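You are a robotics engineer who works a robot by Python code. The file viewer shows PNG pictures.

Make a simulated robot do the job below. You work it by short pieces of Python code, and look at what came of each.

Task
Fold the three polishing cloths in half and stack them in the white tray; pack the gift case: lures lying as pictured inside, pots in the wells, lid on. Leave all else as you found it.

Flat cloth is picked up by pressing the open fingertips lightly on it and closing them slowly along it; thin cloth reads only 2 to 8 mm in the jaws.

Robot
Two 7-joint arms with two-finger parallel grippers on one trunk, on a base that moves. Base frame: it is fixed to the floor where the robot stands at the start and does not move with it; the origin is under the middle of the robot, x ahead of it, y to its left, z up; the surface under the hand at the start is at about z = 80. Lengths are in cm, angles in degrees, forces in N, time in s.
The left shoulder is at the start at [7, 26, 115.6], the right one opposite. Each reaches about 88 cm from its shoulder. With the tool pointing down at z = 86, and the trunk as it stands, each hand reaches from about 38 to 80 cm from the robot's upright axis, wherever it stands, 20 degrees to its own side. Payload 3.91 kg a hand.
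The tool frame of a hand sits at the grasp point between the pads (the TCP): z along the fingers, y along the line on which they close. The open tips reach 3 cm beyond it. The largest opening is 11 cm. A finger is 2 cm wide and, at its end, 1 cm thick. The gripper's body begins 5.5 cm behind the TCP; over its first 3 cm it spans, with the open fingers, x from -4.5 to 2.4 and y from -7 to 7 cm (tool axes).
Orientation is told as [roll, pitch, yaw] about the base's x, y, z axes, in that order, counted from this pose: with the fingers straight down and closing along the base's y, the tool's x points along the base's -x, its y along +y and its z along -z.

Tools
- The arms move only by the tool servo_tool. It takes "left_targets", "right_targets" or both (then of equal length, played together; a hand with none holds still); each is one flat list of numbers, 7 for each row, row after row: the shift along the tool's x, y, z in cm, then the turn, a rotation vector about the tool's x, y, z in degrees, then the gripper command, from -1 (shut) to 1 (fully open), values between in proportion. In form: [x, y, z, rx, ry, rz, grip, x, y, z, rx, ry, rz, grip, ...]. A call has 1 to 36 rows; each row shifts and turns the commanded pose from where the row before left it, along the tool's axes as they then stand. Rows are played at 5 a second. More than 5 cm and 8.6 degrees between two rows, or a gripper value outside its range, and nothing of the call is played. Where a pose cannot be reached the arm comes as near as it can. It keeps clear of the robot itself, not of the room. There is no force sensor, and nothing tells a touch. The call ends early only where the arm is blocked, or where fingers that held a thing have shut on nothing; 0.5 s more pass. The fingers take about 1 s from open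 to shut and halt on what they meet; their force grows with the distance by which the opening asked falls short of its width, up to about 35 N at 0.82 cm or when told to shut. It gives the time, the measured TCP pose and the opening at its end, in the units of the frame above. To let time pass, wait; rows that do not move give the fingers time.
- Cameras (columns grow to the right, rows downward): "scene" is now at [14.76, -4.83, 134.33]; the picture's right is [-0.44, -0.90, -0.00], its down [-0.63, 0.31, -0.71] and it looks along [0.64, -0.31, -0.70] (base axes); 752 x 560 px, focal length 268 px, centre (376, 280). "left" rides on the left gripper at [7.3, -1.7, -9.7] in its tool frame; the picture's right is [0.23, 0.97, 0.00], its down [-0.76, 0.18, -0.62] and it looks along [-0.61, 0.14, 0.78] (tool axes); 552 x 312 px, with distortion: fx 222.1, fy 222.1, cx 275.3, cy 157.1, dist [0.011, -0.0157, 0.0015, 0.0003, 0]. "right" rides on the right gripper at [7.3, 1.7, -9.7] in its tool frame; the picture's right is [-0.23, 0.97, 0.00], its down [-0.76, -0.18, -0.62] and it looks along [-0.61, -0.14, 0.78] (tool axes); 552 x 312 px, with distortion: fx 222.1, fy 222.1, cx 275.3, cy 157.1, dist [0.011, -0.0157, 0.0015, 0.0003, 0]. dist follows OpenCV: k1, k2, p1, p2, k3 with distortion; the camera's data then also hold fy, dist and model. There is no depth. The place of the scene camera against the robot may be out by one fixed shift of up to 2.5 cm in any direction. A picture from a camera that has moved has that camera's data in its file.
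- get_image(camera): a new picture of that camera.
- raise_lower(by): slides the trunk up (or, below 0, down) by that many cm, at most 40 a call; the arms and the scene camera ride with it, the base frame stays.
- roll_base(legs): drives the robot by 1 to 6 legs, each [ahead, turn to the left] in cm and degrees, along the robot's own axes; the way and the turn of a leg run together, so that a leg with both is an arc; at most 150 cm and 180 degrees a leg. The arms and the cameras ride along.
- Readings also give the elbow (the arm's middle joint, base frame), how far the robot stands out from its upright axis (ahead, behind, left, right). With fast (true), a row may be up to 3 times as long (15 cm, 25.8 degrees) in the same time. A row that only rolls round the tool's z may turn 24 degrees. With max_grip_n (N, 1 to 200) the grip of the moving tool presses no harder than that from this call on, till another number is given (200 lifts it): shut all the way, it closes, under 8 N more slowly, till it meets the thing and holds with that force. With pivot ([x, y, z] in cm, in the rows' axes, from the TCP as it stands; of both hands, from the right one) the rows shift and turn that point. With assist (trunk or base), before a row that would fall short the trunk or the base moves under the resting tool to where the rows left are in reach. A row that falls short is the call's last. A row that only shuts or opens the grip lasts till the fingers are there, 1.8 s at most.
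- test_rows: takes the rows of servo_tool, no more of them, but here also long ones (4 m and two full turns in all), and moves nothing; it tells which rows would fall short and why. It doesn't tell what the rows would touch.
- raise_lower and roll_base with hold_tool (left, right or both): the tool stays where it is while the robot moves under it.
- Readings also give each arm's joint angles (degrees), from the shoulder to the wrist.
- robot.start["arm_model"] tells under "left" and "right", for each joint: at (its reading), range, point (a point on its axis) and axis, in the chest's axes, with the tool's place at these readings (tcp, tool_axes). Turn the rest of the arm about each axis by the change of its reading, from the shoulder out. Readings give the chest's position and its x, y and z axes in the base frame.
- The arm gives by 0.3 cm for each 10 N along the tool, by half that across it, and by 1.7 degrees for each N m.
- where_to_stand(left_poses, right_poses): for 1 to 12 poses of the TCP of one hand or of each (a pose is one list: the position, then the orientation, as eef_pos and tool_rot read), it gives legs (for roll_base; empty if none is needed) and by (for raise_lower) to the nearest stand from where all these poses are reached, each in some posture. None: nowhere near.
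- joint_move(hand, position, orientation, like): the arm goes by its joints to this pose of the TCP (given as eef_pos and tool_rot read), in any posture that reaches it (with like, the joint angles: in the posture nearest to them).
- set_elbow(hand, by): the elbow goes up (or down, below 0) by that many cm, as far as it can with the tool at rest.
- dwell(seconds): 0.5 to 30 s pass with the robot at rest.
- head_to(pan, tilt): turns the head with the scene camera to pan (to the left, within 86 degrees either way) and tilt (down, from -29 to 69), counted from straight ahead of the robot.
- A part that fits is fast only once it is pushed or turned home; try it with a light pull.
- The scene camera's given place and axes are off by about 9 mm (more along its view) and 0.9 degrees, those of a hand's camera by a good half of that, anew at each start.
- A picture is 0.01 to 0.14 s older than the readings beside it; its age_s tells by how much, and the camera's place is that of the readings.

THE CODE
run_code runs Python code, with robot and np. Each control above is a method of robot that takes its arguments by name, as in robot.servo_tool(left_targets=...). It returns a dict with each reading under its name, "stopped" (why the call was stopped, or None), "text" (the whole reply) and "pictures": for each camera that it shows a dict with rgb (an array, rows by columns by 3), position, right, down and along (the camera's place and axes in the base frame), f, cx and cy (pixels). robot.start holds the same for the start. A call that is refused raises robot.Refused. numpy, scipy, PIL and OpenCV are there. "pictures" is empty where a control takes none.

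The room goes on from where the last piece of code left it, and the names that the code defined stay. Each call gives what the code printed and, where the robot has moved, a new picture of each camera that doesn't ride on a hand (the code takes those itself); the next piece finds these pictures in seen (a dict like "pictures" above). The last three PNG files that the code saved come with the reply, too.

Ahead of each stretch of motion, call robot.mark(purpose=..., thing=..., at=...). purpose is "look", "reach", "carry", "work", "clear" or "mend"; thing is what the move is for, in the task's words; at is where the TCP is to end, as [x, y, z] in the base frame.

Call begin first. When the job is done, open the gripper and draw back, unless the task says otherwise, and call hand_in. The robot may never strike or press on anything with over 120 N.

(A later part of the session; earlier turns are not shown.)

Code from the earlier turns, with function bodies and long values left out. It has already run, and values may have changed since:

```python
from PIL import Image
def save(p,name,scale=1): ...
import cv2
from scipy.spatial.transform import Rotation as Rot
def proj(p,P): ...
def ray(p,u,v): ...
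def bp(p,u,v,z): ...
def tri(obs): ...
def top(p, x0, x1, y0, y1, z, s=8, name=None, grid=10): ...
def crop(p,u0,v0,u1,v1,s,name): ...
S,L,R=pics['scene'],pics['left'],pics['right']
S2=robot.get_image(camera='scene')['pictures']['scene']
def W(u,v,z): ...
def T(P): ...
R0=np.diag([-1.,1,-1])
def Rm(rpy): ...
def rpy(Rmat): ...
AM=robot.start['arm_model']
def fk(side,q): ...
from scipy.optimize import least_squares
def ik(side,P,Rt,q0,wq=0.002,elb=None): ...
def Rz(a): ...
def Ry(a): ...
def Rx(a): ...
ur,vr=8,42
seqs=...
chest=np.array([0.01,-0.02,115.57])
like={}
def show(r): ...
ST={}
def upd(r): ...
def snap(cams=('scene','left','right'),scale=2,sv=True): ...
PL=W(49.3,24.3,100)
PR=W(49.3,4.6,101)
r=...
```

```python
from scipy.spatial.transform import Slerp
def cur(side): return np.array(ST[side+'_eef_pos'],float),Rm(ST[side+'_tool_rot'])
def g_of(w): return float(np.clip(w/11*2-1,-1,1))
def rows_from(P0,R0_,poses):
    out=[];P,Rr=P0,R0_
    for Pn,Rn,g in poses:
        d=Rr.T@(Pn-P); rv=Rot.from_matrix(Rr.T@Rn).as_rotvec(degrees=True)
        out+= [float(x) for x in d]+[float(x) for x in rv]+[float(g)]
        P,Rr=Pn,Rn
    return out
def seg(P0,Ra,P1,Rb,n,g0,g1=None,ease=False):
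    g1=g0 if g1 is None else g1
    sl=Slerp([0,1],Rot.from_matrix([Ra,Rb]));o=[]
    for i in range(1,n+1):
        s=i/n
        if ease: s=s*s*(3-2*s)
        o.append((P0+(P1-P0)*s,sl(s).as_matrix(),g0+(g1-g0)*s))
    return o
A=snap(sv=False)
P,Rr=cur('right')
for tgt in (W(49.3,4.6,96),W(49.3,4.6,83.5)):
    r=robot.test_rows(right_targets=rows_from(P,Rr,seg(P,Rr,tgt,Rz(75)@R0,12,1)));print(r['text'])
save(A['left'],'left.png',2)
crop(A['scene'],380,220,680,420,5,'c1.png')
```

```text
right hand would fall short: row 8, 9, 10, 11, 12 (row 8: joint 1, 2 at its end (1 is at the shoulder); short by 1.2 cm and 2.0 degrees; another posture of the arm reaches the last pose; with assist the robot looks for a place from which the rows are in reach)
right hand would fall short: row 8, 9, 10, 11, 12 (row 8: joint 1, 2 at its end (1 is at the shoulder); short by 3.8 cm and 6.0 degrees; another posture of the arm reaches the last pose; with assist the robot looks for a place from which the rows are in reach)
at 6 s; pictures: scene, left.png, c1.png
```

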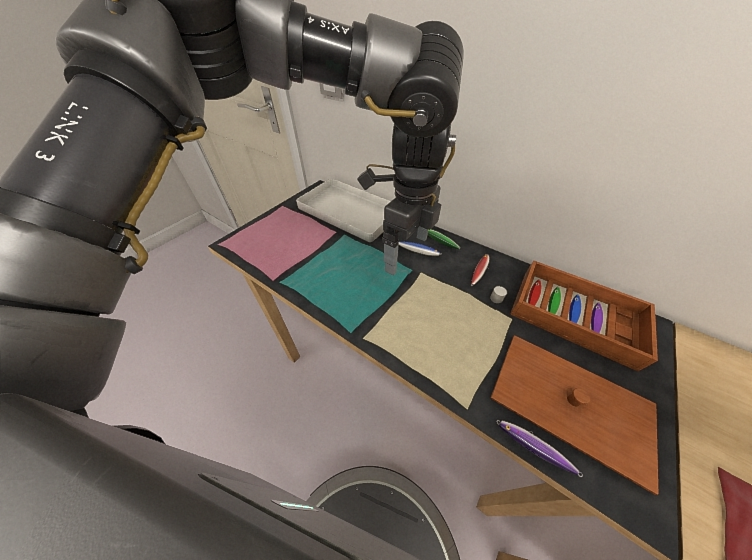

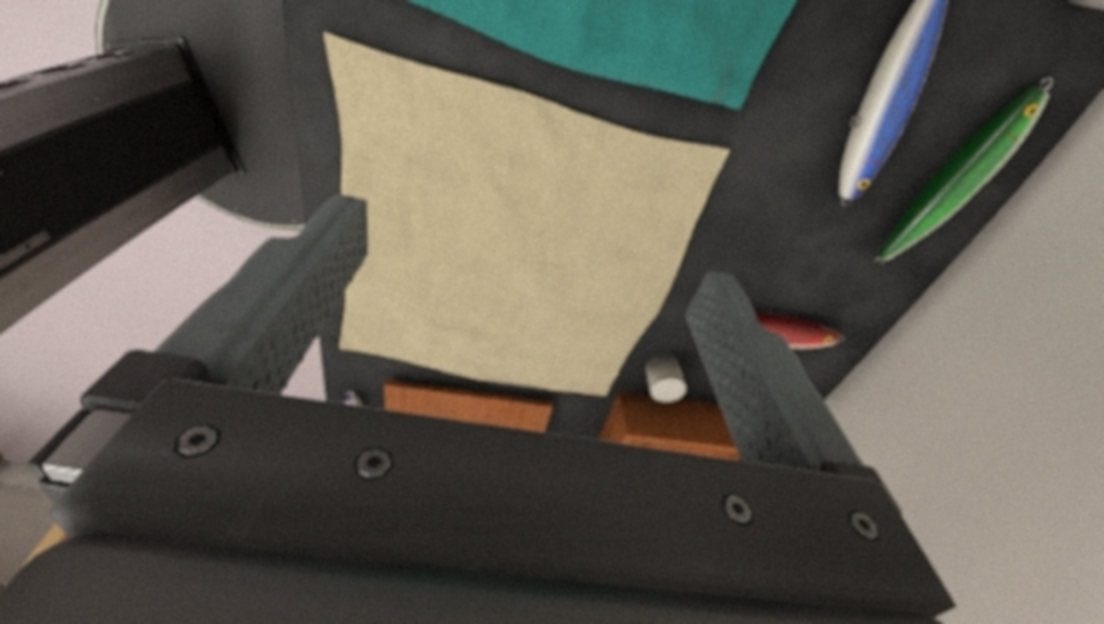

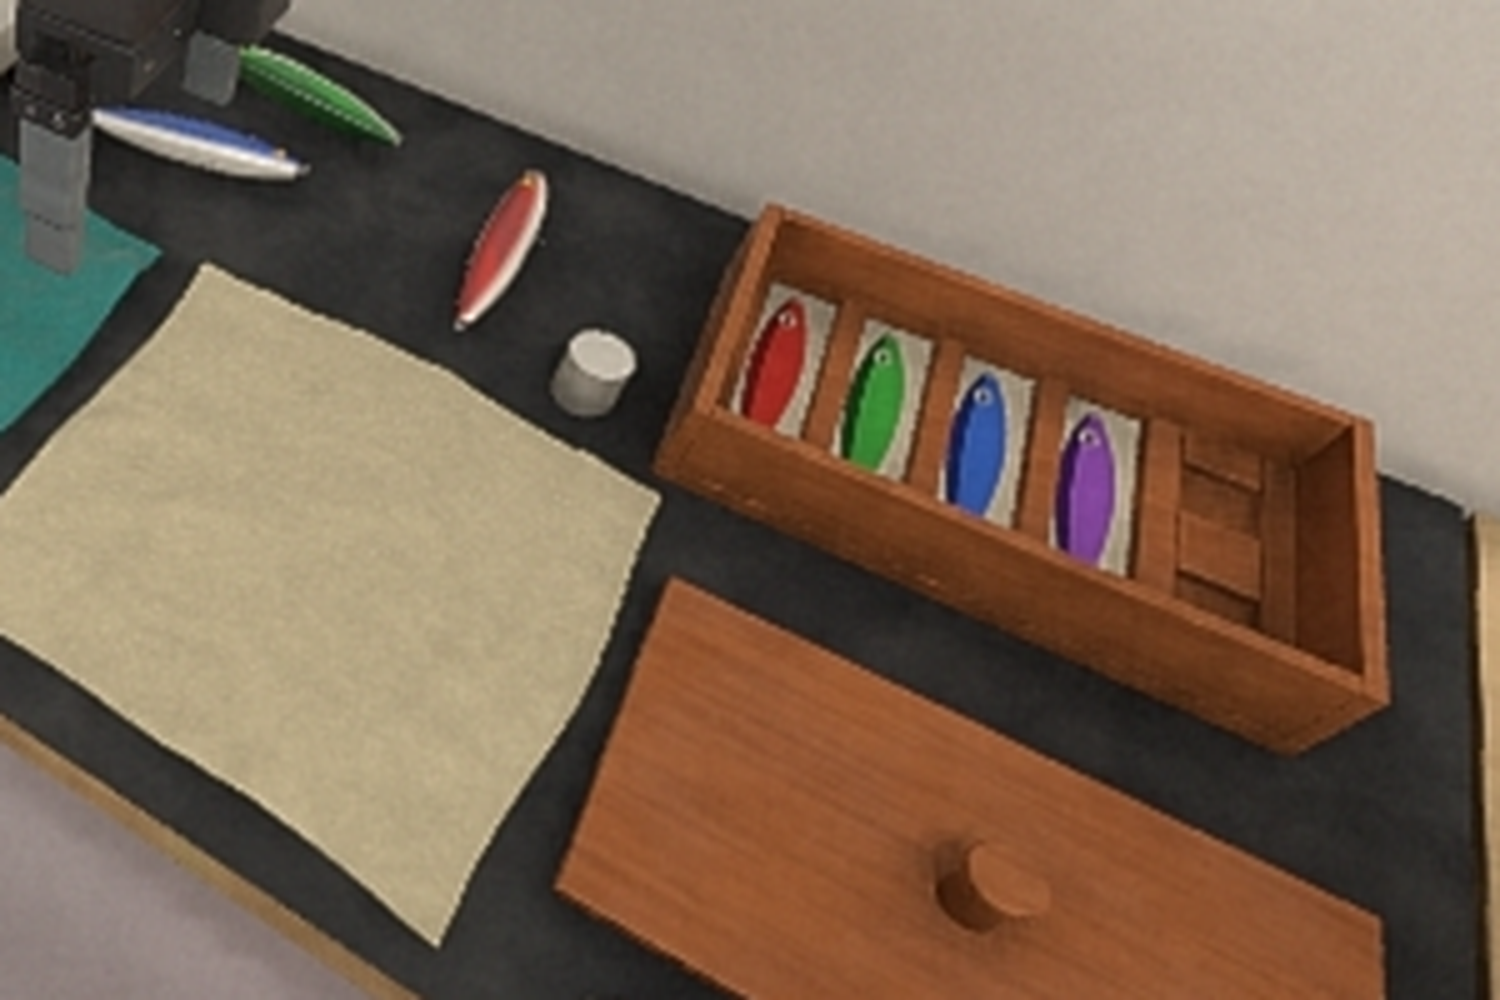

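```python
chest=np.array(ST['chest position'])
qa=np.array(ST['right_joint angles']);res=[]
for tgt in [(40,-35,102),(44,-28,102),(46,-20,101),(48.8,-8.4,101),(48.8,-8.4,96),(47,-14,99)]:
  for q0 in ([60,70,-70,115,-70,0,110],[110,40,-110,115,-70,10,110],[140,40,-130,115,-70,30,110]):
    a=ik('right',np.array(tgt)-chest,Rz(75)@R0,np.array(q0,float))
    if a[1]>0.1: continue
    path=[fk('right',qa+(a[0]-qa)*s) for s in np.linspace(0,1,21)]
    zs=[p[0][2]+chest[2] for p in path]
    print(tgt,np.round(a[0]),'minz',round(min(zs),1),'tilt',round(np.degrees(np.arccos(min(-p[1][2,2] for p in path)))))
```

```text
(40, -35, 102) [ 127.   55. -111.  131.  -84.   22.   88.] minz 94.5 tilt 30
(40, -35, 102) [ 127.   55. -111.  131.  -84.   22.   88.] minz 94.5 tilt 30
(40, -35, 102) [ 141.   50. -133.  131.  -69.   22.   89.] minz 93.9 tilt 36
(44, -28, 102) [ 119.   43. -103.  124.  -84.   21.   95.] minz 93.8 tilt 33
(44, -28, 102) [ 123.   42. -109.  124.  -80.   22.   95.] minz 93.8 tilt 35
(44, -28, 102) [ 134.   37. -128.  125.  -64.   23.   96.] minz 93.8 tilt 42
(46, -20, 101) [113.  31. -98. 118. -84.  19. 102.] minz 92.9 tilt 37
(46, -20, 101) [ 119.   30. -107.  119.  -76.   21.  103.] minz 93.2 tilt 40
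(46, -20, 101) [ 129.   26. -123.  120.  -60.   23.  105.] minz 93.6 tilt 46
(48.8, -8.4, 101) [111.  13. -96. 102. -84.  19. 104.] minz 91.7 tilt 43
(48.8, -8.4, 101) [ 116.   12. -105.  104.  -75.   23.  106.] minz 92.4 tilt 46
(48.8, -8.4, 101) [ 125.    9. -119.  106.  -59.   28.  110.] minz 93.3 tilt 52
(48.8, -8.4, 96) [104.  13. -96. 103. -84.  13. 105.] minz 89.0 tilt 41
(48.8, -8.4, 96) [ 111.   12. -107.  105.  -73.   17.  107.] minz 90.0 tilt 45
(48.8, -8.4, 96) [ 120.    8. -121.  106.  -57.   21.  111.] minz 91.1 tilt 51
(47, -14, 99) [109.  22. -96. 113. -84.  16. 106.] minz 91.5 tilt 39
(47, -14, 99) [ 115.   21. -106.  114.  -74.   19.  107.] minz 92.0 tilt 43
(47, -14, 99) [ 125.   17. -121.  115.  -59.   22.  110.] minz 92.9 tilt 49
at 6 s; pictures: none, as the robot has not moved
```

```python
HP=np.array([[sx,sy*6.5,3] for sx in(-1,1) for sy in(-1,1)]+[[sx,sy*7,-5.5] for sx in(-4.5,2.4) for sy in(-1,1)]+[[10,1.7,-8]])
for tgt in [(44,-28,108),(46,-20,108),(46,-20,112),(48,-14,108),(48,-14,112),(48.8,-8.4,110),(48.8,-8.4,94)]:
  for q0 in ([110,40,-110,115,-70,10,110],[140,40,-130,115,-70,30,110]):
    a=ik('right',np.array(tgt)-chest,Rz(75)@R0,np.array(q0,float))
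    if a[1]>0.1: continue
    path=[fk('right',qa+(a[0]-qa)*s) for s in np.linspace(0,1,21)]
    zs=[p[0][2]+chest[2] for p in path]
    low=min((p[0]+chest+HP@p[1].T)[:,2].min() for p in path)
    print(tgt,np.round(a[0]),'minz',round(min(zs),1),'lowest',round(low,1),'tilt',round(np.degrees(np.arccos(min(-p[1][2,2] for p in path)))))
```

```text
(44, -28, 108) [ 130.   41. -107.  121.  -84.   30.   92.] minz 96.2 lowest 90.1 tilt 37
(44, -28, 108) [ 142.   37. -127.  121.  -67.   33.   93.] minz 96.1 lowest 89.6 tilt 43
(46, -20, 108) [ 127.   29. -104.  115.  -80.   30.   99.] minz 95.9 lowest 89.5 tilt 42
(46, -20, 108) [ 137.   26. -122.  116.  -64.   34.  102.] minz 96.2 lowest 89.6 tilt 48
(46, -20, 112) [ 131.   28. -104.  111.  -83.   36.   96.] minz 97.1 lowest 90.6 tilt 43
(46, -20, 112) [ 141.   25. -121.  113.  -66.   40.   98.] minz 97.3 lowest 90.7 tilt 49
(48, -14, 108) [ 125.   20. -104.  107.  -79.   31.  101.] minz 95.3 lowest 88.7 tilt 45
(48, -14, 108) [ 134.   17. -119.  109.  -63.   35.  104.] minz 95.9 lowest 89.2 tilt 51
(48, -14, 112) [ 129.   19. -103.  103.  -82.   36.   97.] minz 96.5 lowest 89.9 tilt 46
(48, -14, 112) [ 139.   16. -119.  105.  -65.   41.  101.] minz 97.0 lowest 90.2 tilt 52
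(48.8, -8.4, 110) [ 126.   11. -103.   98.  -80.   34.  101.] minz 95.6 lowest 88.8 tilt 49
(48.8, -8.4, 110) [ 135.    9. -117.  101.  -63.   40.  106.] minz 96.3 lowest 89.4 tilt 55
(48.8, -8.4, 94) [ 109.   12. -108.  105.  -72.   14.  107.] minz 88.9 lowest 82.1 tilt 44
(48.8, -8.4, 94) [ 117.    8. -121.  106.  -57.   19.  111.] minz 90.1 lowest 83.2 tilt 51
at 6 s; pictures: none, as the robot has not moved
```

```python
out=[]
for x in (38,42,46):
 for y in (-42,-36,-30,-24):
  for z in (104,108,112,116):
   for q0 in ([90,60,-90,115,-70,10,110],):
    a=ik('right',np.array([x,y,z])-chest,Rz(75)@R0,np.array(q0,float))
    if a[1]>0.1: continue
    path=[fk('right',qa+(a[0]-qa)*s) for s in np.linspace(0,1,15)]
    zs=min(p[0][2]+chest[2] for p in path)
    if zs>97.3: print((x,y,z),np.round(a[0]),round(zs,1))
```

```text
(38, -42, 116) [ 166.   49. -143.  118.  -84.   43.   64.] 97.4
(38, -36, 112) [ 151.   51. -122.  127.  -84.   38.   82.] 98.2
(38, -36, 116) [ 158.   47. -127.  123.  -84.   44.   78.] 98.8
(38, -30, 108) [ 133.   48. -104.  134.  -84.   33.   99.] 97.8
(38, -30, 112) [ 141.   46. -107.  130.  -84.   39.   96.] 99.0
(38, -30, 116) [ 149.   44. -112.  126.  -84.   45.   91.] 99.8
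(38, -24, 108) [126.  40. -94. 135. -84.  34. 111.] 98.0
(38, -24, 112) [133.  39. -96. 131. -84.  40. 107.] 99.3
(38, -24, 116) [ 141.   37. -100.  126.  -84.   45.  102.] 100.3
(42, -36, 116) [ 153.   44. -128.  114.  -84.   42.   72.] 97.6
(42, -30, 112) [ 139.   43. -112.  121.  -84.   37.   88.] 97.8
(42, -30, 116) [ 147.   40. -116.  117.  -84.   43.   84.] 98.5
(42, -24, 112) [ 134.   36. -102.  122.  -84.   37.   99.] 98.1
(42, -24, 116) [ 141.   34. -106.  117.  -84.   43.   94.] 99.1
(46, -24, 116) [ 139.   31. -111.  108.  -84.   41.   86.] 97.8
at 6 s; pictures: none, as the robot has not moved
```

```python
robot.mark(purpose="reach",thing="cream polishing cloth",at=[48.8,-8.3,98.0])
a=ik('right',np.array([40,-24,112])-chest,Rz(75)@R0,np.array([136,37,-106,126,-78,39,103.]));print(np.round(a[0]))
r=upd(robot.joint_move(hand='right',position=[40,-24,112],orientation=[0,0,75],like=[float(x) for x in a[0]]));show(r)
P,Rr=cur('right')
rows=rows_from(P,Rr,seg(P,Rr,W(49.3,4.6,98),Rz(75)@R0,6,1))
t=robot.test_rows(right_targets=rows);print(t['text'])
if 'short' not in t['text'].replace('no row',''):
    r=upd(robot.servo_tool(right_targets=rows));show(r)
B=snap()
```

```text
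[ 138.   37. -106.  126.  -79.   39.  103.]
Traceback (most recent call last):
  File "code12", line 4, in <module>
    r=upd(robot.joint_move(hand='right',position=[40,-24,112],orientation=[0,0,75],like=[float(x) for x in a[0]]));show(r)
          ~~~~~~~~~~~~~~~~^^^^^^^^^^^^^^^^^^^^^^^^^^^^^^^^^^^^^^^^^^^^^^^^^^^^^^^^^^^^^^^^^^^^^^^^^^^^^^^^^^^^^^^
Refused: it found no way there; nothing moved
at 6 s; pictures: scene
```

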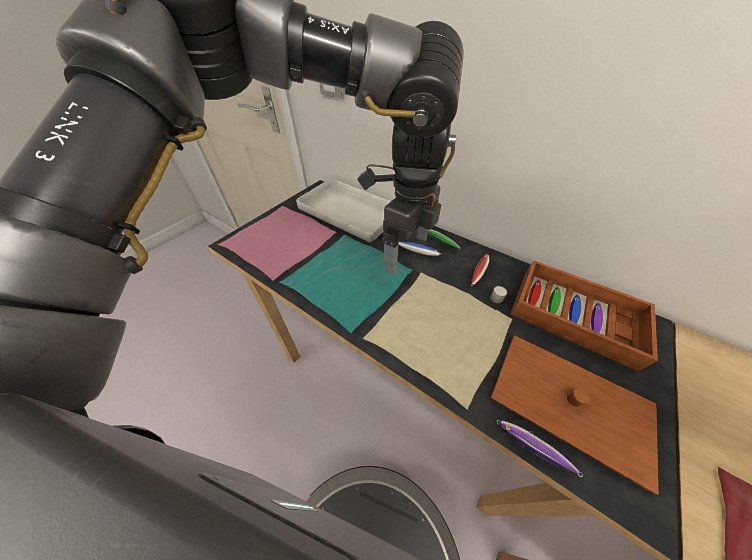

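```python
def swivel(side,P,Rt,q0,zs):
    rng=np.array(AM[side]['range'],float);q=q0.copy()
    for z in zs:
        def f(x):
            p,Rr,pts,_=fk(side,x)
            return np.concatenate([(p-P)*3,Rot.from_matrix(Rr@Rt.T).as_rotvec()*90,[0.2*(pts[3][2]+chest[2]-z)],0.001*(x-q)])
        q=least_squares(f,q,bounds=(rng[:,0]-.1,rng[:,1]+.1)).x
        print(z,np.round(q),np.round(fk(side,q)[2][3]+chest,1))
    return q
P,Rr=cur('right')
swivel('right',P-chest,Rr,qa,np.arange(138,100,-3))
```

```text
138 [-12. 128.  12. 135. -60.  23. 149.] [ 15.  -55.5 138. ]
135 [-15. 122.  21. 135. -69.  23. 149.] [ 15.3 -57.5 135. ]
132 [-20. 117.  31. 135. -77.  23. 149.] [ 15.9 -59.  132. ]
129 [-27. 113.  42. 135. -84.  24. 150.] [ 16.6 -60.  129.5]
126 [-27. 113.  42. 135. -84.  24. 150.] [ 16.6 -60.  129.5]
123 [-27. 113.  42. 135. -84.  24. 150.] [ 16.6 -60.  129.4]
120 [-27. 113.  42. 135. -84.  24. 150.] [ 16.6 -60.  129.4]
117 [-27. 113.  42. 135. -84.  24. 150.] [ 16.6 -60.  129.4]
114 [-27. 113.  42. 135. -84.  24. 150.] [ 16.6 -60.  129.4]
111 [-27. 113.  42. 135. -84.  24. 150.] [ 16.6 -60.  129.4]
108 [-27. 113.  42. 135. -84.  24. 150.] [ 16.6 -60.  129.4]
105 [-27. 113.  42. 135. -84.  24. 150.] [ 16.6 -60.  129.3]
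102 [-27. 113.  42. 135. -84.  24. 150.] [ 16.6 -60.  129.3]
at 6 s; pictures: none, as the robot has not moved
```

```python
cands=[]
for tgt,pitch in [((48.8,-8.4,95),0),((46,-18,108),-15),((44,-24,110),-20),((42,-24,114),0),((40,-22,116),0),((44,-24,114),-20),((42,-24,118),-20),((46,-30,106),-30)]:
    Rt=Ry(pitch)@Rz(75)@R0
    for q0 in ([140,37,-120,126,-66,39,103.],[100,50,-95,120,-70,0,103.]):
        a=ik('right',np.array(tgt)-chest,Rt,np.array(q0))
        path=[fk('right',qa+(a[0]-qa)*s) for s in np.linspace(0,1,21)]
        zs=min(p[0][2]+chest[2] for p in path)
        low=min((p[0]+chest+HP@p[1].T)[:,2].min() for p in path)
        d=np.array(tgt)-P;d=d/np.linalg.norm(d)
        off=max(np.linalg.norm(np.cross(p[0]+chest-P,d)) for p in path)
        print(tgt,pitch,np.round(a[0]),round(a[1],2),'minz',round(zs,1),'low',round(low,1),'off',round(off,1))
```

```text
(48.8, -8.4, 95) 0 [ 118.    9. -120.  106.  -58.   20.  111.] 0.0 minz 90.6 low 83.6 off 9.2
(48.8, -8.4, 95) 0 [104.  13. -99. 103. -82.  12. 105.] 0.0 minz 88.6 low 82.1 off 11.2
(46, -18, 108) -15 [ 138.   25. -117.  127.  -64.   17.  113.] 0.0 minz 96.7 low 90.3 off 7.9
(46, -18, 108) -15 [123.  29. -95. 126. -84.  15. 112.] 0.0 minz 96.2 low 90.1 off 8.2
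(44, -24, 110) -20 [ 144.   36. -117.  135.  -67.   15.  111.] 0.0 minz 97.7 low 91.7 off 8.5
(44, -24, 110) -20 [130.  39. -96. 135. -84.  15. 111.] 0.0 minz 97.6 low 91.9 off 7.7
(42, -24, 114) 0 [ 147.   33. -119.  120.  -70.   42.   98.] 0.0 minz 98.6 low 92.2 off 9.1
(42, -24, 114) 0 [ 137.   35. -104.  120.  -84.   40.   96.] 0.0 minz 98.7 low 92.4 off 8.1
(40, -22, 116) 0 [ 149.   31. -116.  122.  -70.   46.  102.] 0.0 minz 99.7 low 93.3 off 8.3
(40, -22, 116) 0 [ 139.   34. -100.  121.  -84.   44.  101.] 0.0 minz 99.7 low 93.5 off 7.5
(44, -24, 114) -20 [ 149.   36. -116.  131.  -68.   22.  107.] 0.0 minz 99.0 low 92.9 off 8.7
(44, -24, 114) -20 [136.  39. -97. 131. -84.  21. 107.] 0.0 minz 99.1 low 93.3 off 7.6
(42, -24, 118) -20 [ 154.   36. -114.  130.  -70.   29.  106.] 0.0 minz 100.5 low 94.5 off 8.6
(42, -24, 118) -20 [143.  39. -97. 130. -84.  29. 106.] 0.0 minz 100.7 low 94.8 off 7.3
(46, -30, 106) -30 [ 139.   46. -122.  140.  -69.   -5.  104.] 0.0 minz 95.3 low 90.0 off 9.4
(46, -30, 106) -30 [125.  50. -99. 141. -84.  -3. 105.] 0.0 minz 95.7 low 90.8 off 8.2
at 6 s; pictures: none, as the robot has not moved
```

```python
ok=False
for tgt,pitch,lk in [((44,-24,112),-20,[142,37,-110,133,-73,18,109]),((44,-24,115),-20,[145,37,-108,131,-74,23,107]),((42,-24,118),-20,[150,37,-108,130,-75,29,106])]:
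    try:
        r=upd(robot.joint_move(hand='right',position=list(tgt),orientation=[float(x) for x in rpy(Ry(pitch)@Rz(75)@R0)],like=lk));show(r);ok=True;break
    except robot.Refused as e: print(tgt,e)
```

```text
(44, -24, 112) it found no way there; nothing moved
(44, -24, 115) it found no way there; nothing moved
(42, -24, 118) it found no way there; nothing moved
at 6 s; pictures: scene
```

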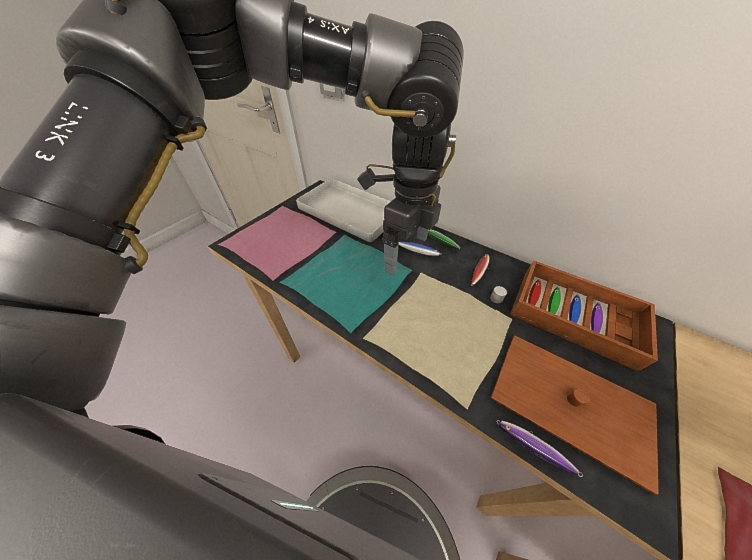

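```python
from scipy.optimize import minimize
qg=ik('right',W(49.3,4.6,98)-chest,Rz(75)@R0,np.array([116,10,-114,105,-66,22,108.]))[0];print(np.round(qg))
def legstat(side,q0,q1,n=11):
    path=[fk(side,q0+(q1-q0)*s) for s in np.linspace(0,1,n)]
    Ps=np.array([p[0]+chest for p in path]);low=np.array([(p[0]+chest+HP@p[1].T)[:,2].min() for p in path])
    tilt=np.degrees(np.arccos(np.clip([-p[1][2,2] for p in path],-1,1)))
    return Ps,low,tilt
def cost(qv):
    c=0
    for q0,q1 in((qa,qv),(qv,qg)):
        Ps,low,tilt=legstat('right',q0,q1,7)
        c+=np.linalg.norm(np.diff(Ps,axis=0),axis=1).sum()+20*max(0,min(low[0],low[-1])-low.min()-1.0)**2+0.2*np.abs(np.diff(tilt)).sum()+20*max(0,94-low.min())**2
    return c
rg=np.array(AM['right']['range'],float);bd=list(zip(rg[:,0]+13,rg[:,1]-13))
for q0 in ([70,90,-70,125,-70,20,130],[110,80,-110,125,-70,20,130]):
    s=minimize(cost,np.array(q0,float),bounds=bd,method='L-BFGS-B',options={'maxiter':60})
    qv=s.x;p,Rv,pts,_=fk('right',qv)
    print(np.round(qv),round(s.fun,1),np.round(p+chest,1),np.round(rpy(Rv),1),np.round(pts[3]+chest))
    for q0,q1 in((qa,qv),(qv,qg)):
        Ps,low,tilt=legstat('right',q0,q1,7);print(np.round(Ps).tolist(),np.round(low),np.round(tilt))
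```

```text
[ 118.   11. -113.  105.  -66.   22.  109.]
[ 63.  90. -36. 131. -71.  28. 117.] 63.7 [ 37.8 -38.8 105.3] [ 24.5 -30.7  20.4] [ 10. -64. 117.]
[[34.0, -44.0, 102.0], [33.0, -46.0, 104.0], [33.0, -46.0, 104.0], [33.0, -46.0, 104.0], [34.0, -44.0, 104.0], [36.0, -42.0, 104.0], [38.0, -39.0, 105.0]] [ 99. 100. 100.  99.  98.  99. 100.] [ 0.  7. 14. 22. 29. 34. 38.]
[[38.0, -39.0, 105.0], [42.0, -32.0, 103.0], [44.0, -25.0, 102.0], [45.0, -18.0, 101.0], [46.0, -12.0, 100.0], [47.0, -9.0, 99.0], [49.0, -8.0, 98.0]] [100.  98.  97.  96.  95.  94.  95.] [38. 43. 43. 38. 29. 16.  0.]
[ 63.  90. -36. 131. -71.  28. 124.] 63.8 [ 37.9 -39.  105.4] [ 27.5 -28.   13.2] [ 10. -64. 117.]
[[34.0, -44.0, 102.0], [33.0, -46.0, 104.0], [33.0, -46.0, 104.0], [33.0, -46.0, 104.0], [35.0, -44.0, 104.0], [36.0, -42.0, 104.0], [38.0, -39.0, 105.0]] [ 99. 100. 100.  99.  98.  99. 100.] [ 0.  7. 14. 22. 28. 34. 38.]
[[38.0, -39.0, 105.0], [42.0, -32.0, 104.0], [44.0, -25.0, 102.0], [45.0, -18.0, 101.0], [46.0, -13.0, 100.0], [47.0, -9.0, 99.0], [49.0, -8.0, 98.0]] [100.  98.  96.  96.  95.  94.  95.] [38. 42. 42. 38. 29. 16.  0.]
at 6 s; pictures: none, as the robot has not moved
```

```python
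bd2=list(bd);bd2[1]=(78,82)
s=minimize(cost,np.array([80,80,-55,130,-70,25,115.]),bounds=bd2,method='L-BFGS-B',options={'maxiter':60})
qv=s.x;p,Rv,pts,_=fk('right',qv);print(np.round(qv),np.round(p+chest,1),np.round(rpy(Rv),1))
for q0,q1 in((qa,qv),(qv,qg)):
    Ps,low,tilt=legstat('right',q0,q1,7);print(np.round(Ps).tolist(),np.round(low),np.round(tilt))
try:
    r=upd(robot.joint_move(hand='right',position=[float(x) for x in p+chest],orientation=[float(x) for x in rpy(Rv)],like=[float(x) for x in qv]));show(r)
    P,Rr=cur('right')
    rows=rows_from(P,Rr,seg(P,Rr,W(49.3,4.6,98),Rz(75)@R0,10,1))
    t=robot.test_rows(right_targets=rows);print(t)
except robot.Refused as e: print(e)
```

```text
[ 71.  82. -47. 131. -71.  25. 153.] [ 39.5 -34.8 102.6] [ 37.2 -10.3  -7.6]
[[34.0, -44.0, 102.0], [33.0, -46.0, 103.0], [33.0, -46.0, 102.0], [34.0, -45.0, 101.0], [35.0, -42.0, 101.0], [37.0, -39.0, 101.0], [40.0, -35.0, 103.0]] [99. 99. 98. 96. 95. 95. 96.] [ 0.  8. 16. 24. 31. 36. 38.]
[[40.0, -35.0, 103.0], [42.0, -29.0, 102.0], [44.0, -22.0, 101.0], [45.0, -17.0, 100.0], [46.0, -12.0, 99.0], [47.0, -9.0, 98.0], [49.0, -8.0, 98.0]] [96. 95. 95. 94. 94. 94. 95.] [38. 40. 39. 34. 25. 14.  0.]
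t: 8.9 | left_eef_pos: [53.91, 10.69, 100.01] | left_tool_rot: [0.2, -0.1, -105.2] | left_width: 11.0 | left_joint angles: [117.0, 11.7, -113.2, 93.7, -70.8, 25.1, 65.6] | left_elbow: [41.1, 30.9, 131.5] | right_eef_pos: [39.58, -34.85, 102.6] | right_tool_rot: [37.0, -10.2, -7.7] | right_width: 11.0 | right_joint angles: [69.9, 81.6, -46.3, 130.9, -71.6, 24.6, 153.1] | right_elbow: [15.0, -63.1, 114.9] | robot x, y, heading: [0.01, -0.42, -0.0] | chest position: [0.01, -0.01, 115.53] | head pan, tilt: [20.0, 48.0] | stopped: None
{'stopped': None, 'text': 'every row is in reach', 'every row is in reach': '', 'pictures': {}}
at 9 s; pictures: scene
```

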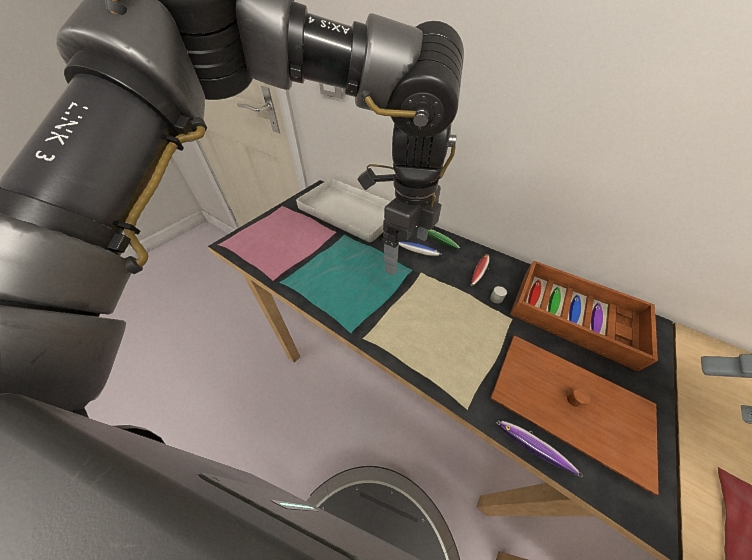

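```python
A2=snap(('right',),sv=False);save(A2['right'],'c1.png',2)
def nrows(P0,Ra,P1,Rb,step=4.5,ang=8.0):
    return max(1,int(np.ceil(max(np.linalg.norm(P1-P0)/step,Rot.from_matrix(Ra.T@Rb).magnitude()*180/np.pi/ang))))
P,Rr=cur('right');tg=W(49.3,4.6,98);Rt=Rz(75)@R0
rows=rows_from(P,Rr,seg(P,Rr,tg,Rt,nrows(P,Rr,tg,Rt),1))
r=upd(robot.servo_tool(right_targets=rows));show(r)
B=snap(sv=False);save(B['right'],'right.png',2);save(B['scene'],'scene.png',2)
```

```text
t: 11.6 | left_eef_pos: [53.94, 10.75, 99.98] | left_tool_rot: [0.2, -0.1, -105.2] | left_width: 11.0 | left_joint angles: [117.0, 11.7, -113.3, 93.7, -70.8, 25.1, 65.6] | left_elbow: [41.1, 30.9, 131.5] | right_eef_pos: [48.81, -8.26, 98.1] | right_tool_rot: [0.0, 0.1, 75.0] | right_width: 11.0 | right_joint angles: [115.4, 11.2, -109.5, 104.7, -69.9, 20.5, 107.9] | right_elbow: [41.51, -30.5, 130.8] | right joints allow a turn about the tool's z of: [60.0, -290.0] | robot x, y, heading: [0.01, -0.42, -0.0] | chest position: [0.04, 0.04, 115.53] | head pan, tilt: [20.0, 48.0] | stopped: None
at 12 s; pictures: scene, c1.png, right.png, scene.png
```

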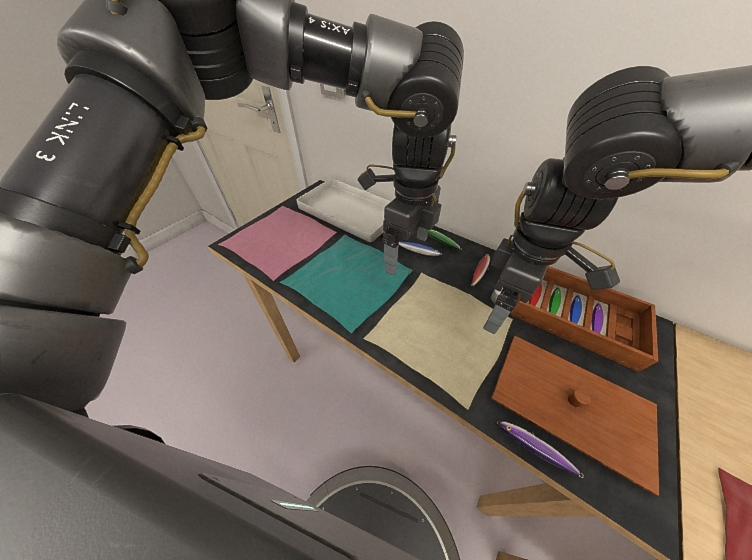

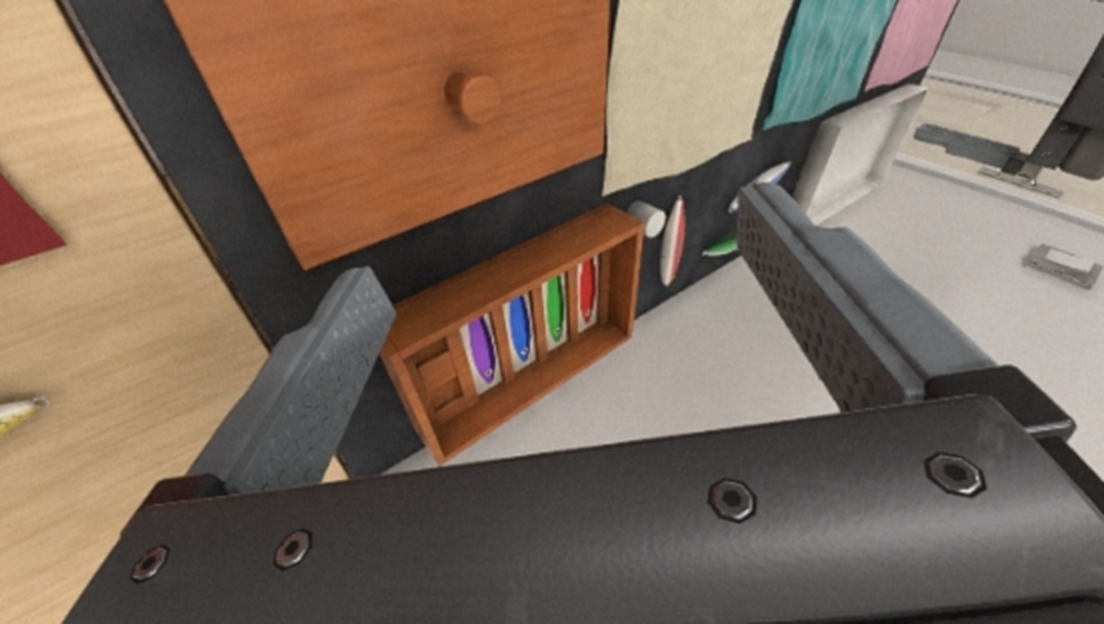

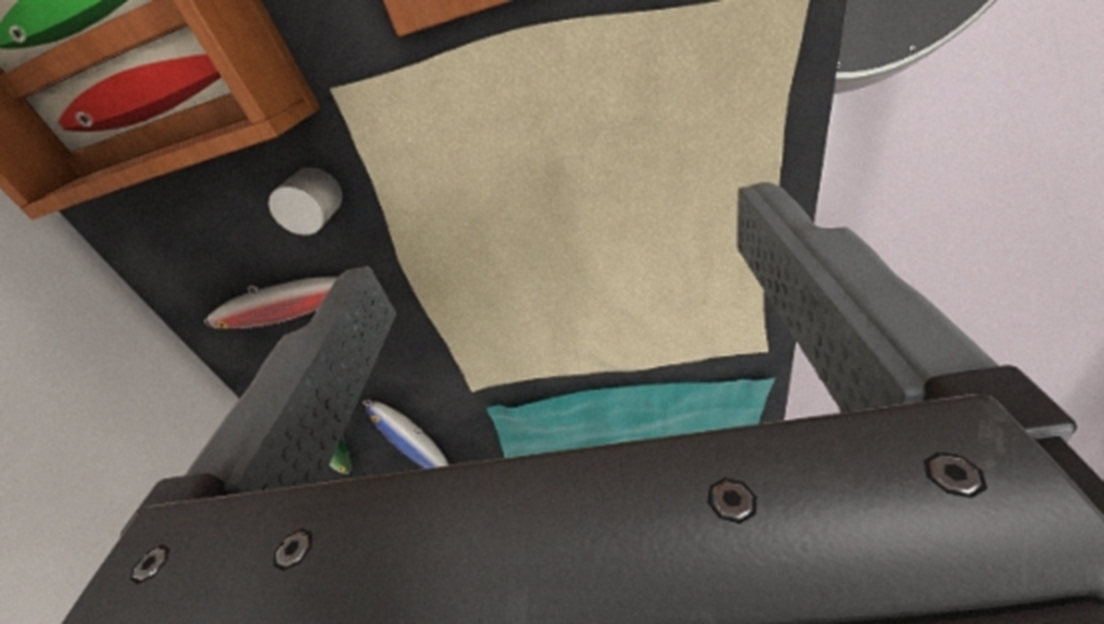

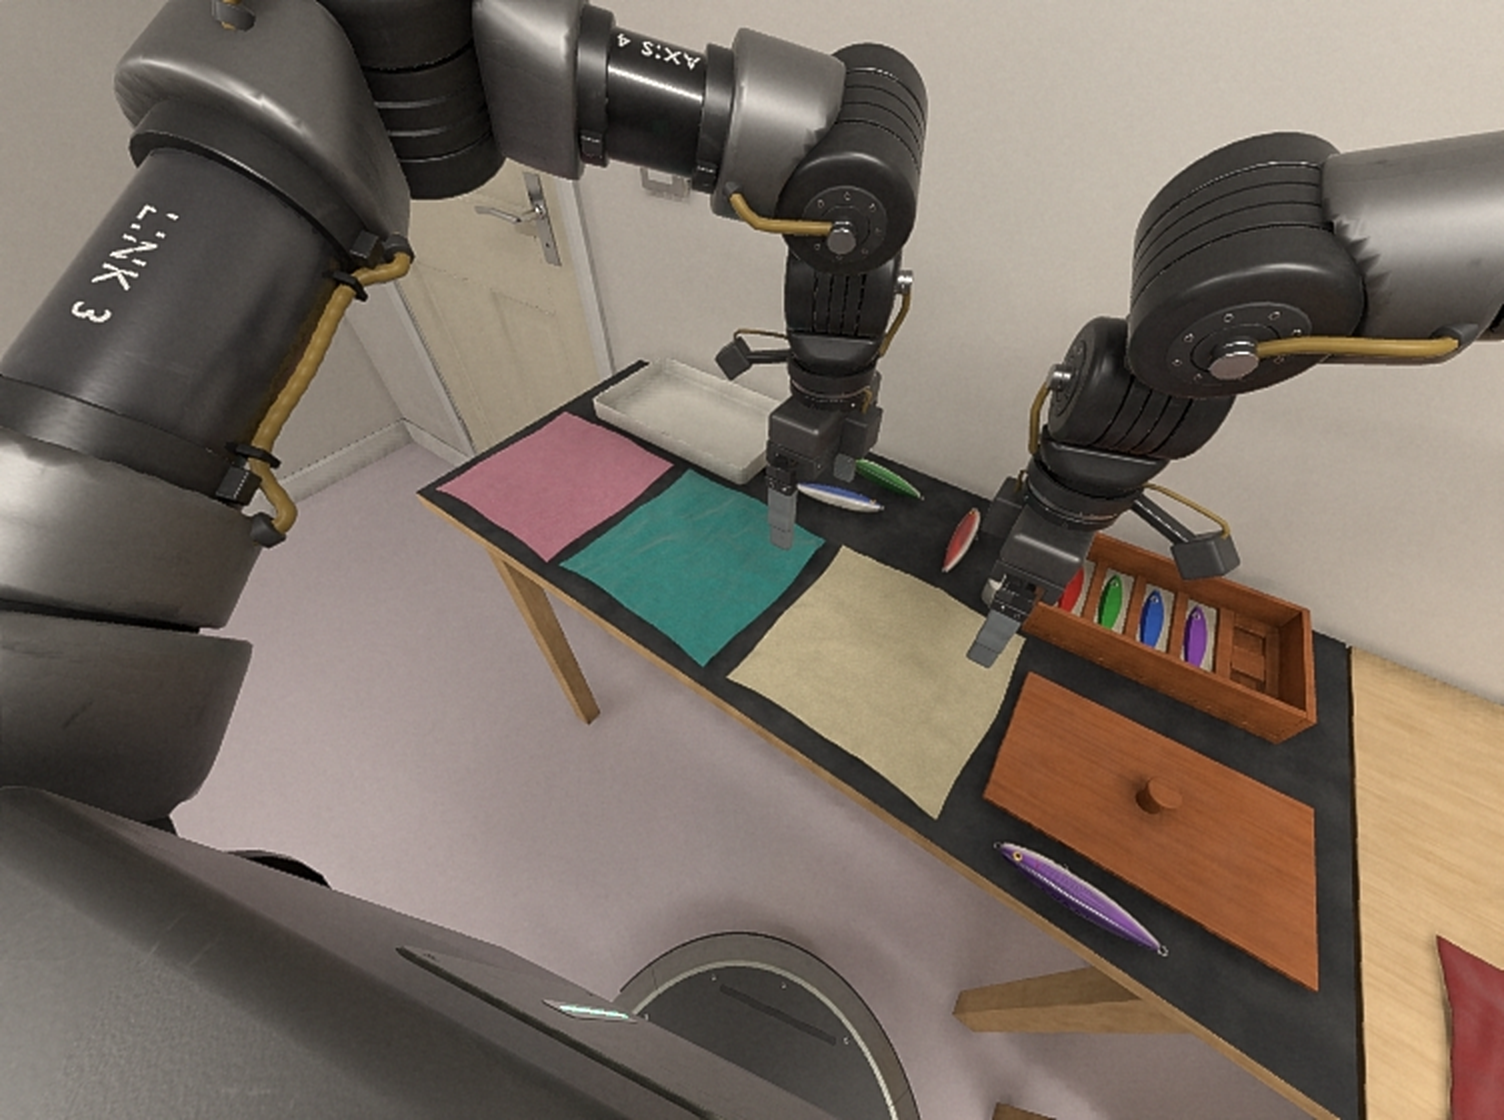

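```python
PIC={'S':S,'As':A['scene'],'L':L,'Al':A['left'],'R':R,'A2':A2['right'],'Br':B['right']}
raw={
'S':dict(lidNL=(701,764),lidFL=(681,640),lidFR=(882,605),lidNR=(936,713),creamNL=(406,863),creamNR=(680,816),creamFR=(668,616),tealNL=(56,924),tealNR=(370,877),tealFL=(222,672),pinkFR=(191,682),cFL=(645,505),cFR=(815,482),redFL=(964,631)),
'As':dict(lidNL=(984,795),lidFL=(1029,671),lidFR=(1314,807),lidNR=(1316,988),creamNL=(726,678),creamFL=(842,546),creamFR=(1025,639),creamNR=(935,817),tealNL=(559,567),tealFL=(690,470),tealFR=(825,541),tealNR=(704,666),pinkNL=(436,488),pinkFL=(568,412),pinkFR=(673,464),pinkNR=(547,561),cFL=(1067,522),cFR=(1309,608),redFL=(1435,935)),
'L':dict(lidNL=(399,165),lidFL=(354,317),lidFR=(22,202),creamNR=(456,128),creamFR=(360,350),creamFL=(574,426),tealNR=(745,283),tealNL=(914,381),pinkNR=(930,381),pinkNL=(1046,444)),
'Al':dict(creamNL=(324,31),creamFL=(729,150),creamFR=(607,395),creamNR=(340,348),tealFR=(740,109),lidNL=(385,383),lidFL=(553,404)),
'R':dict(lidNR=(655,32),lidNL=(1083,48),lidFR=(625,269),lidFL=(950,272),redFL=(510,197)),
'A2':dict(lidFR=(305,269),creamFR=(603,195),creamFL=(752,138),tealFR=(763,130),redFL=(66,244),cFR=(441,462),cFL=(632,338)),
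'Br':dict(creamFR=(332,89),creamFL=(472,391),creamNL=(768,351),tealFR=(487,407),tealNR=(774,378),lidFL=(399,36),cFL=(31,218))}
OBS={k:{n:((u+.5)/2-.5,(v+.5)/2-.5) for n,(u,v) in d.items()} for k,d in raw.items()}
def sheet(items,name,h=9,s=7,cols=11):
    tiles=[]
    for p,lab,(u,v) in items:
        M=np.array([[s,0,(h-u)*s],[0,s,(h-v)*s]],float)
        t=cv2.warpAffine(p['rgb'],M,(2*h*s,2*h*s),flags=cv2.INTER_CUBIC)
        t=np.clip(t.astype(float)*1.25,0,255).astype(np.uint8)
        cv2.drawMarker(t,(h*s,h*s),(0,255,255),cv2.MARKER_CROSS,9,1);cv2.putText(t,lab,(2,10),0,.36,(255,255,0),1)
        tiles.append(np.pad(t,((1,1),(1,1),(0,0))))
    while len(tiles)%cols: tiles.append(np.zeros_like(tiles[0]))
    Image.fromarray(np.vstack([np.hstack(tiles[i:i+cols]) for i in range(0,len(tiles),cols)])).save(name)
sheet([(PIC[k],k+':'+n,uv) for k in OBS for n,uv in OBS[k].items()],'c1.png')
def fixcam(p,c):
    # c: rot(3, rad) and shift(3) in camera axes
    Rc=np.stack([p['right'],p['down'],p['along']],1);U,_,Vt=np.linalg.svd(Rc);Rc=U@Vt
    Rn=Rc@Rot.from_rotvec(c[:3]).as_matrix()
    q=dict(p);q['position']=p['position']+Rc@c[3:6];q['right'],q['down'],q['along']=Rn.T
    return q
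CAL={k:np.zeros(6) for k in('scene','left','right')}
def C(p): return fixcam(p,CAL[p['cam']])
def ba(OBS,PIC,planes,known={},verbose=True,free_pics=()):
    names=sorted({n for d in OBS.values() for n in d if n not in known})
    X0=[]
    for n in names:
        ob=[(C(PIC[k]),*OBS[k][n]) for k in OBS if n in OBS[k]]
        X0.append(tri(ob)[0] if len(ob)>2 else bp(*ob[0],81))
    cams=['scene','left','right'];pl=sorted(planes)
    x0=np.concatenate([np.concatenate([CAL[c] for c in cams]),[planes[k][0] for k in pl],np.ravel(X0)])
    def unpack(x):
        cal={c:x[6*i:6*i+6] for i,c in enumerate(cams)};zs=dict(zip(pl,x[18:18+len(pl)]))
        X=dict(zip(names,x[18+len(pl):].reshape(-1,3)));X.update(known);return cal,zs,X
    def f(x):
        cal,zs,X=unpack(x);e=[]
        for k,d in OBS.items():
            q=fixcam(PIC[k],cal[PIC[k]['cam']])
            e.append(np.nan_to_num((proj(q,np.array([X[n] for n in d]))-np.array(list(d.values()))).ravel()/0.7,nan=50))
        for c in cams:
            sr,st=((0.6,0.9) if c=='scene' else (0.35,0.35))
            e.append(cal[c][:3]/np.radians(sr));e.append(cal[c][3:]/st)
        for k in pl:
            z0,sz,pref=planes[k];e.append([(zs[k]-z0)/sz])
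            e.append([(X[n][2]-zs[k])/0.08 for n in names if n.startswith(pref)])
        return np.concatenate(e)
    s=least_squares(f,x0,loss='soft_l1',f_scale=1.5)
    cal,zs,X=unpack(s.x)
    if verbose:
        for c in cams: print(c,np.round(np.degrees(cal[c][:3]),2),np.round(cal[c][3:],2))
        cov=np.linalg.pinv(s.jac.T@s.jac)
        print({k:(round(zs[k],2),round(np.sqrt(cov[18+i,18+i]),2)) for i,k in enumerate(pl)})
        for k,d in OBS.items():
            q=fixcam(PIC[k],cal[PIC[k]['cam']]);e=proj(q,np.array([X[n] for n in d]))-np.array(list(d.values()))
            print(k,'rms',np.round(np.sqrt((e**2).mean()),2),[(n,np.round(x,1).tolist()) for n,x in zip(d,e) if np.abs(x).max()>1.5])
    return cal,zs,X
planes={'cloth':(80.2,1.0,('cream','teal','pink')),'lid':(81,2,('lid',)),'case':(86,3,('cF','cN'))}
cal,zs,X=ba(OBS,PIC,planes)
for n in X: print(n,np.round(T(X[n]),2))
```

```text
scene [-0.46  0.36  0.14] [ 0.41 -0.01  0.3 ]
left [ 0.13 -0.09  0.38] [ 0.25 -0.07  0.28]
right [ 0.19 -0.27  0.14] [ 0.11 -0.02  1.06]
{'case': (np.float64(85.25), np.float64(0.19)), 'cloth': (np.float64(80.64), np.float64(0.14)), 'lid': (np.float64(81.22), np.float64(0.16))}
S rms 0.44 []
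As rms 0.47 []
L rms 0.68 [('creamFL', [-2.1, -0.4])]
Al rms 0.49 []
R rms 0.83 [('lidNR', [1.8, 0.7])]
A2 rms 0.44 []
Br rms 0.52 []
cFL [77.64  1.69 85.24]
cFR [ 78.18 -23.83  85.26]
creamFL [61.16 25.   80.68]
creamFR [60.56  0.43 80.53]
creamNL [36.46 26.04 80.62]
creamNR [35.76  1.55 80.6 ]
lidFL [55.74 -1.   81.26]
lidFR [ 56.42 -26.9   81.24]
lidNL [39.94 -1.29 81.23]
lidNR [ 40.53 -27.07  81.16]
pinkFL [62.39 79.39 80.64]
pinkFR [61.59 54.98 80.64]
pinkNL [37.03 80.1  80.63]
pinkNR [36.68 55.56 80.64]
redFL [ 51.27 -36.14  79.74]
tealFL [62.24 52.06 80.64]
tealFR [60.69 27.35 80.64]
tealNL [37.31 53.71 80.65]
tealNR [36.01 28.99 80.71]
at 12 s; pictures: c1.png
```

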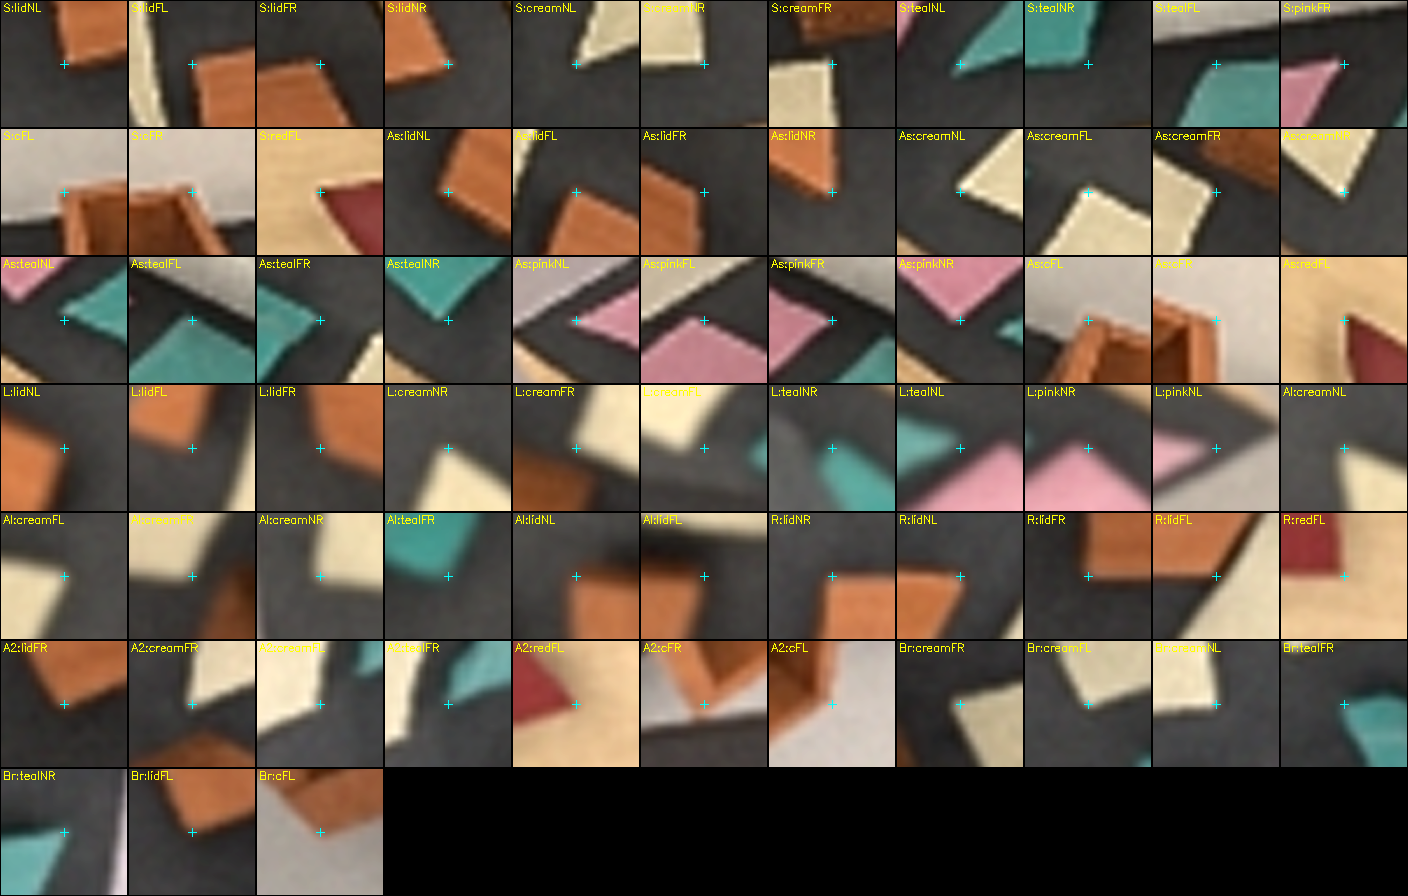

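```python
def tipcrop(p,tcp,Rt,w,name,s=8,h=32):
    q=C(p);tiles=[]
    for sy in(-1,1):
        pts=np.array([[sx,sy*(w/2+d),z] for z in (3,) for sx in(-1,1) for d in(0,1)]+[[sx,sy*w/2,0] for sx in(-1,1)])
        uv=proj(q,tcp+pts@Rt.T);c=np.round(uv[:4].mean(0));print(np.round(uv,1).tolist(),'centre',c)
        M=np.array([[s,0,(h-c[0])*s],[0,s,(h-c[1])*s]],float)
        t=cv2.warpAffine(p['rgb'],M,(2*h*s,2*h*s),flags=cv2.INTER_CUBIC);t=np.clip(t*1.5,0,255).astype(np.uint8)
        for x in uv: cv2.drawMarker(t,tuple(np.round((x-c+h)*s).astype(int).tolist()),(255,0,0),cv2.MARKER_CROSS,9,1)
        tiles.append(t)
    Image.fromarray(np.hstack(tiles)).save(name)
CAL=cal
tipcrop(R,np.array(robot.start['right_eef_pos']),Rm(robot.start['right_tool_rot']),11,'c1.png')
tipcrop(L,np.array(robot.start['left_eef_pos']),Rm(robot.start['left_tool_rot']),11,'c2.png')
```

```text
[[198.2, 152.5], [184.6, 155.3], [184.0, 127.5], [169.3, 130.7], [183.7, 184.5], [165.0, 157.7]] centre [184. 142.]
[[366.8, 119.0], [384.2, 115.6], [367.4, 87.4], [386.5, 83.2], [386.3, 148.4], [389.5, 112.7]] centre [376. 101.]
[[183.0, 123.3], [166.6, 120.3], [182.0, 93.9], [164.0, 90.2], [164.7, 151.7], [161.3, 118.9]] centre [174. 107.]
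[[344.3, 153.4], [357.4, 155.9], [356.9, 129.6], [371.0, 132.5], [356.7, 183.9], [372.9, 158.5]] centre [357. 143.]
at 12 s; pictures: c1.png, c2.png
```

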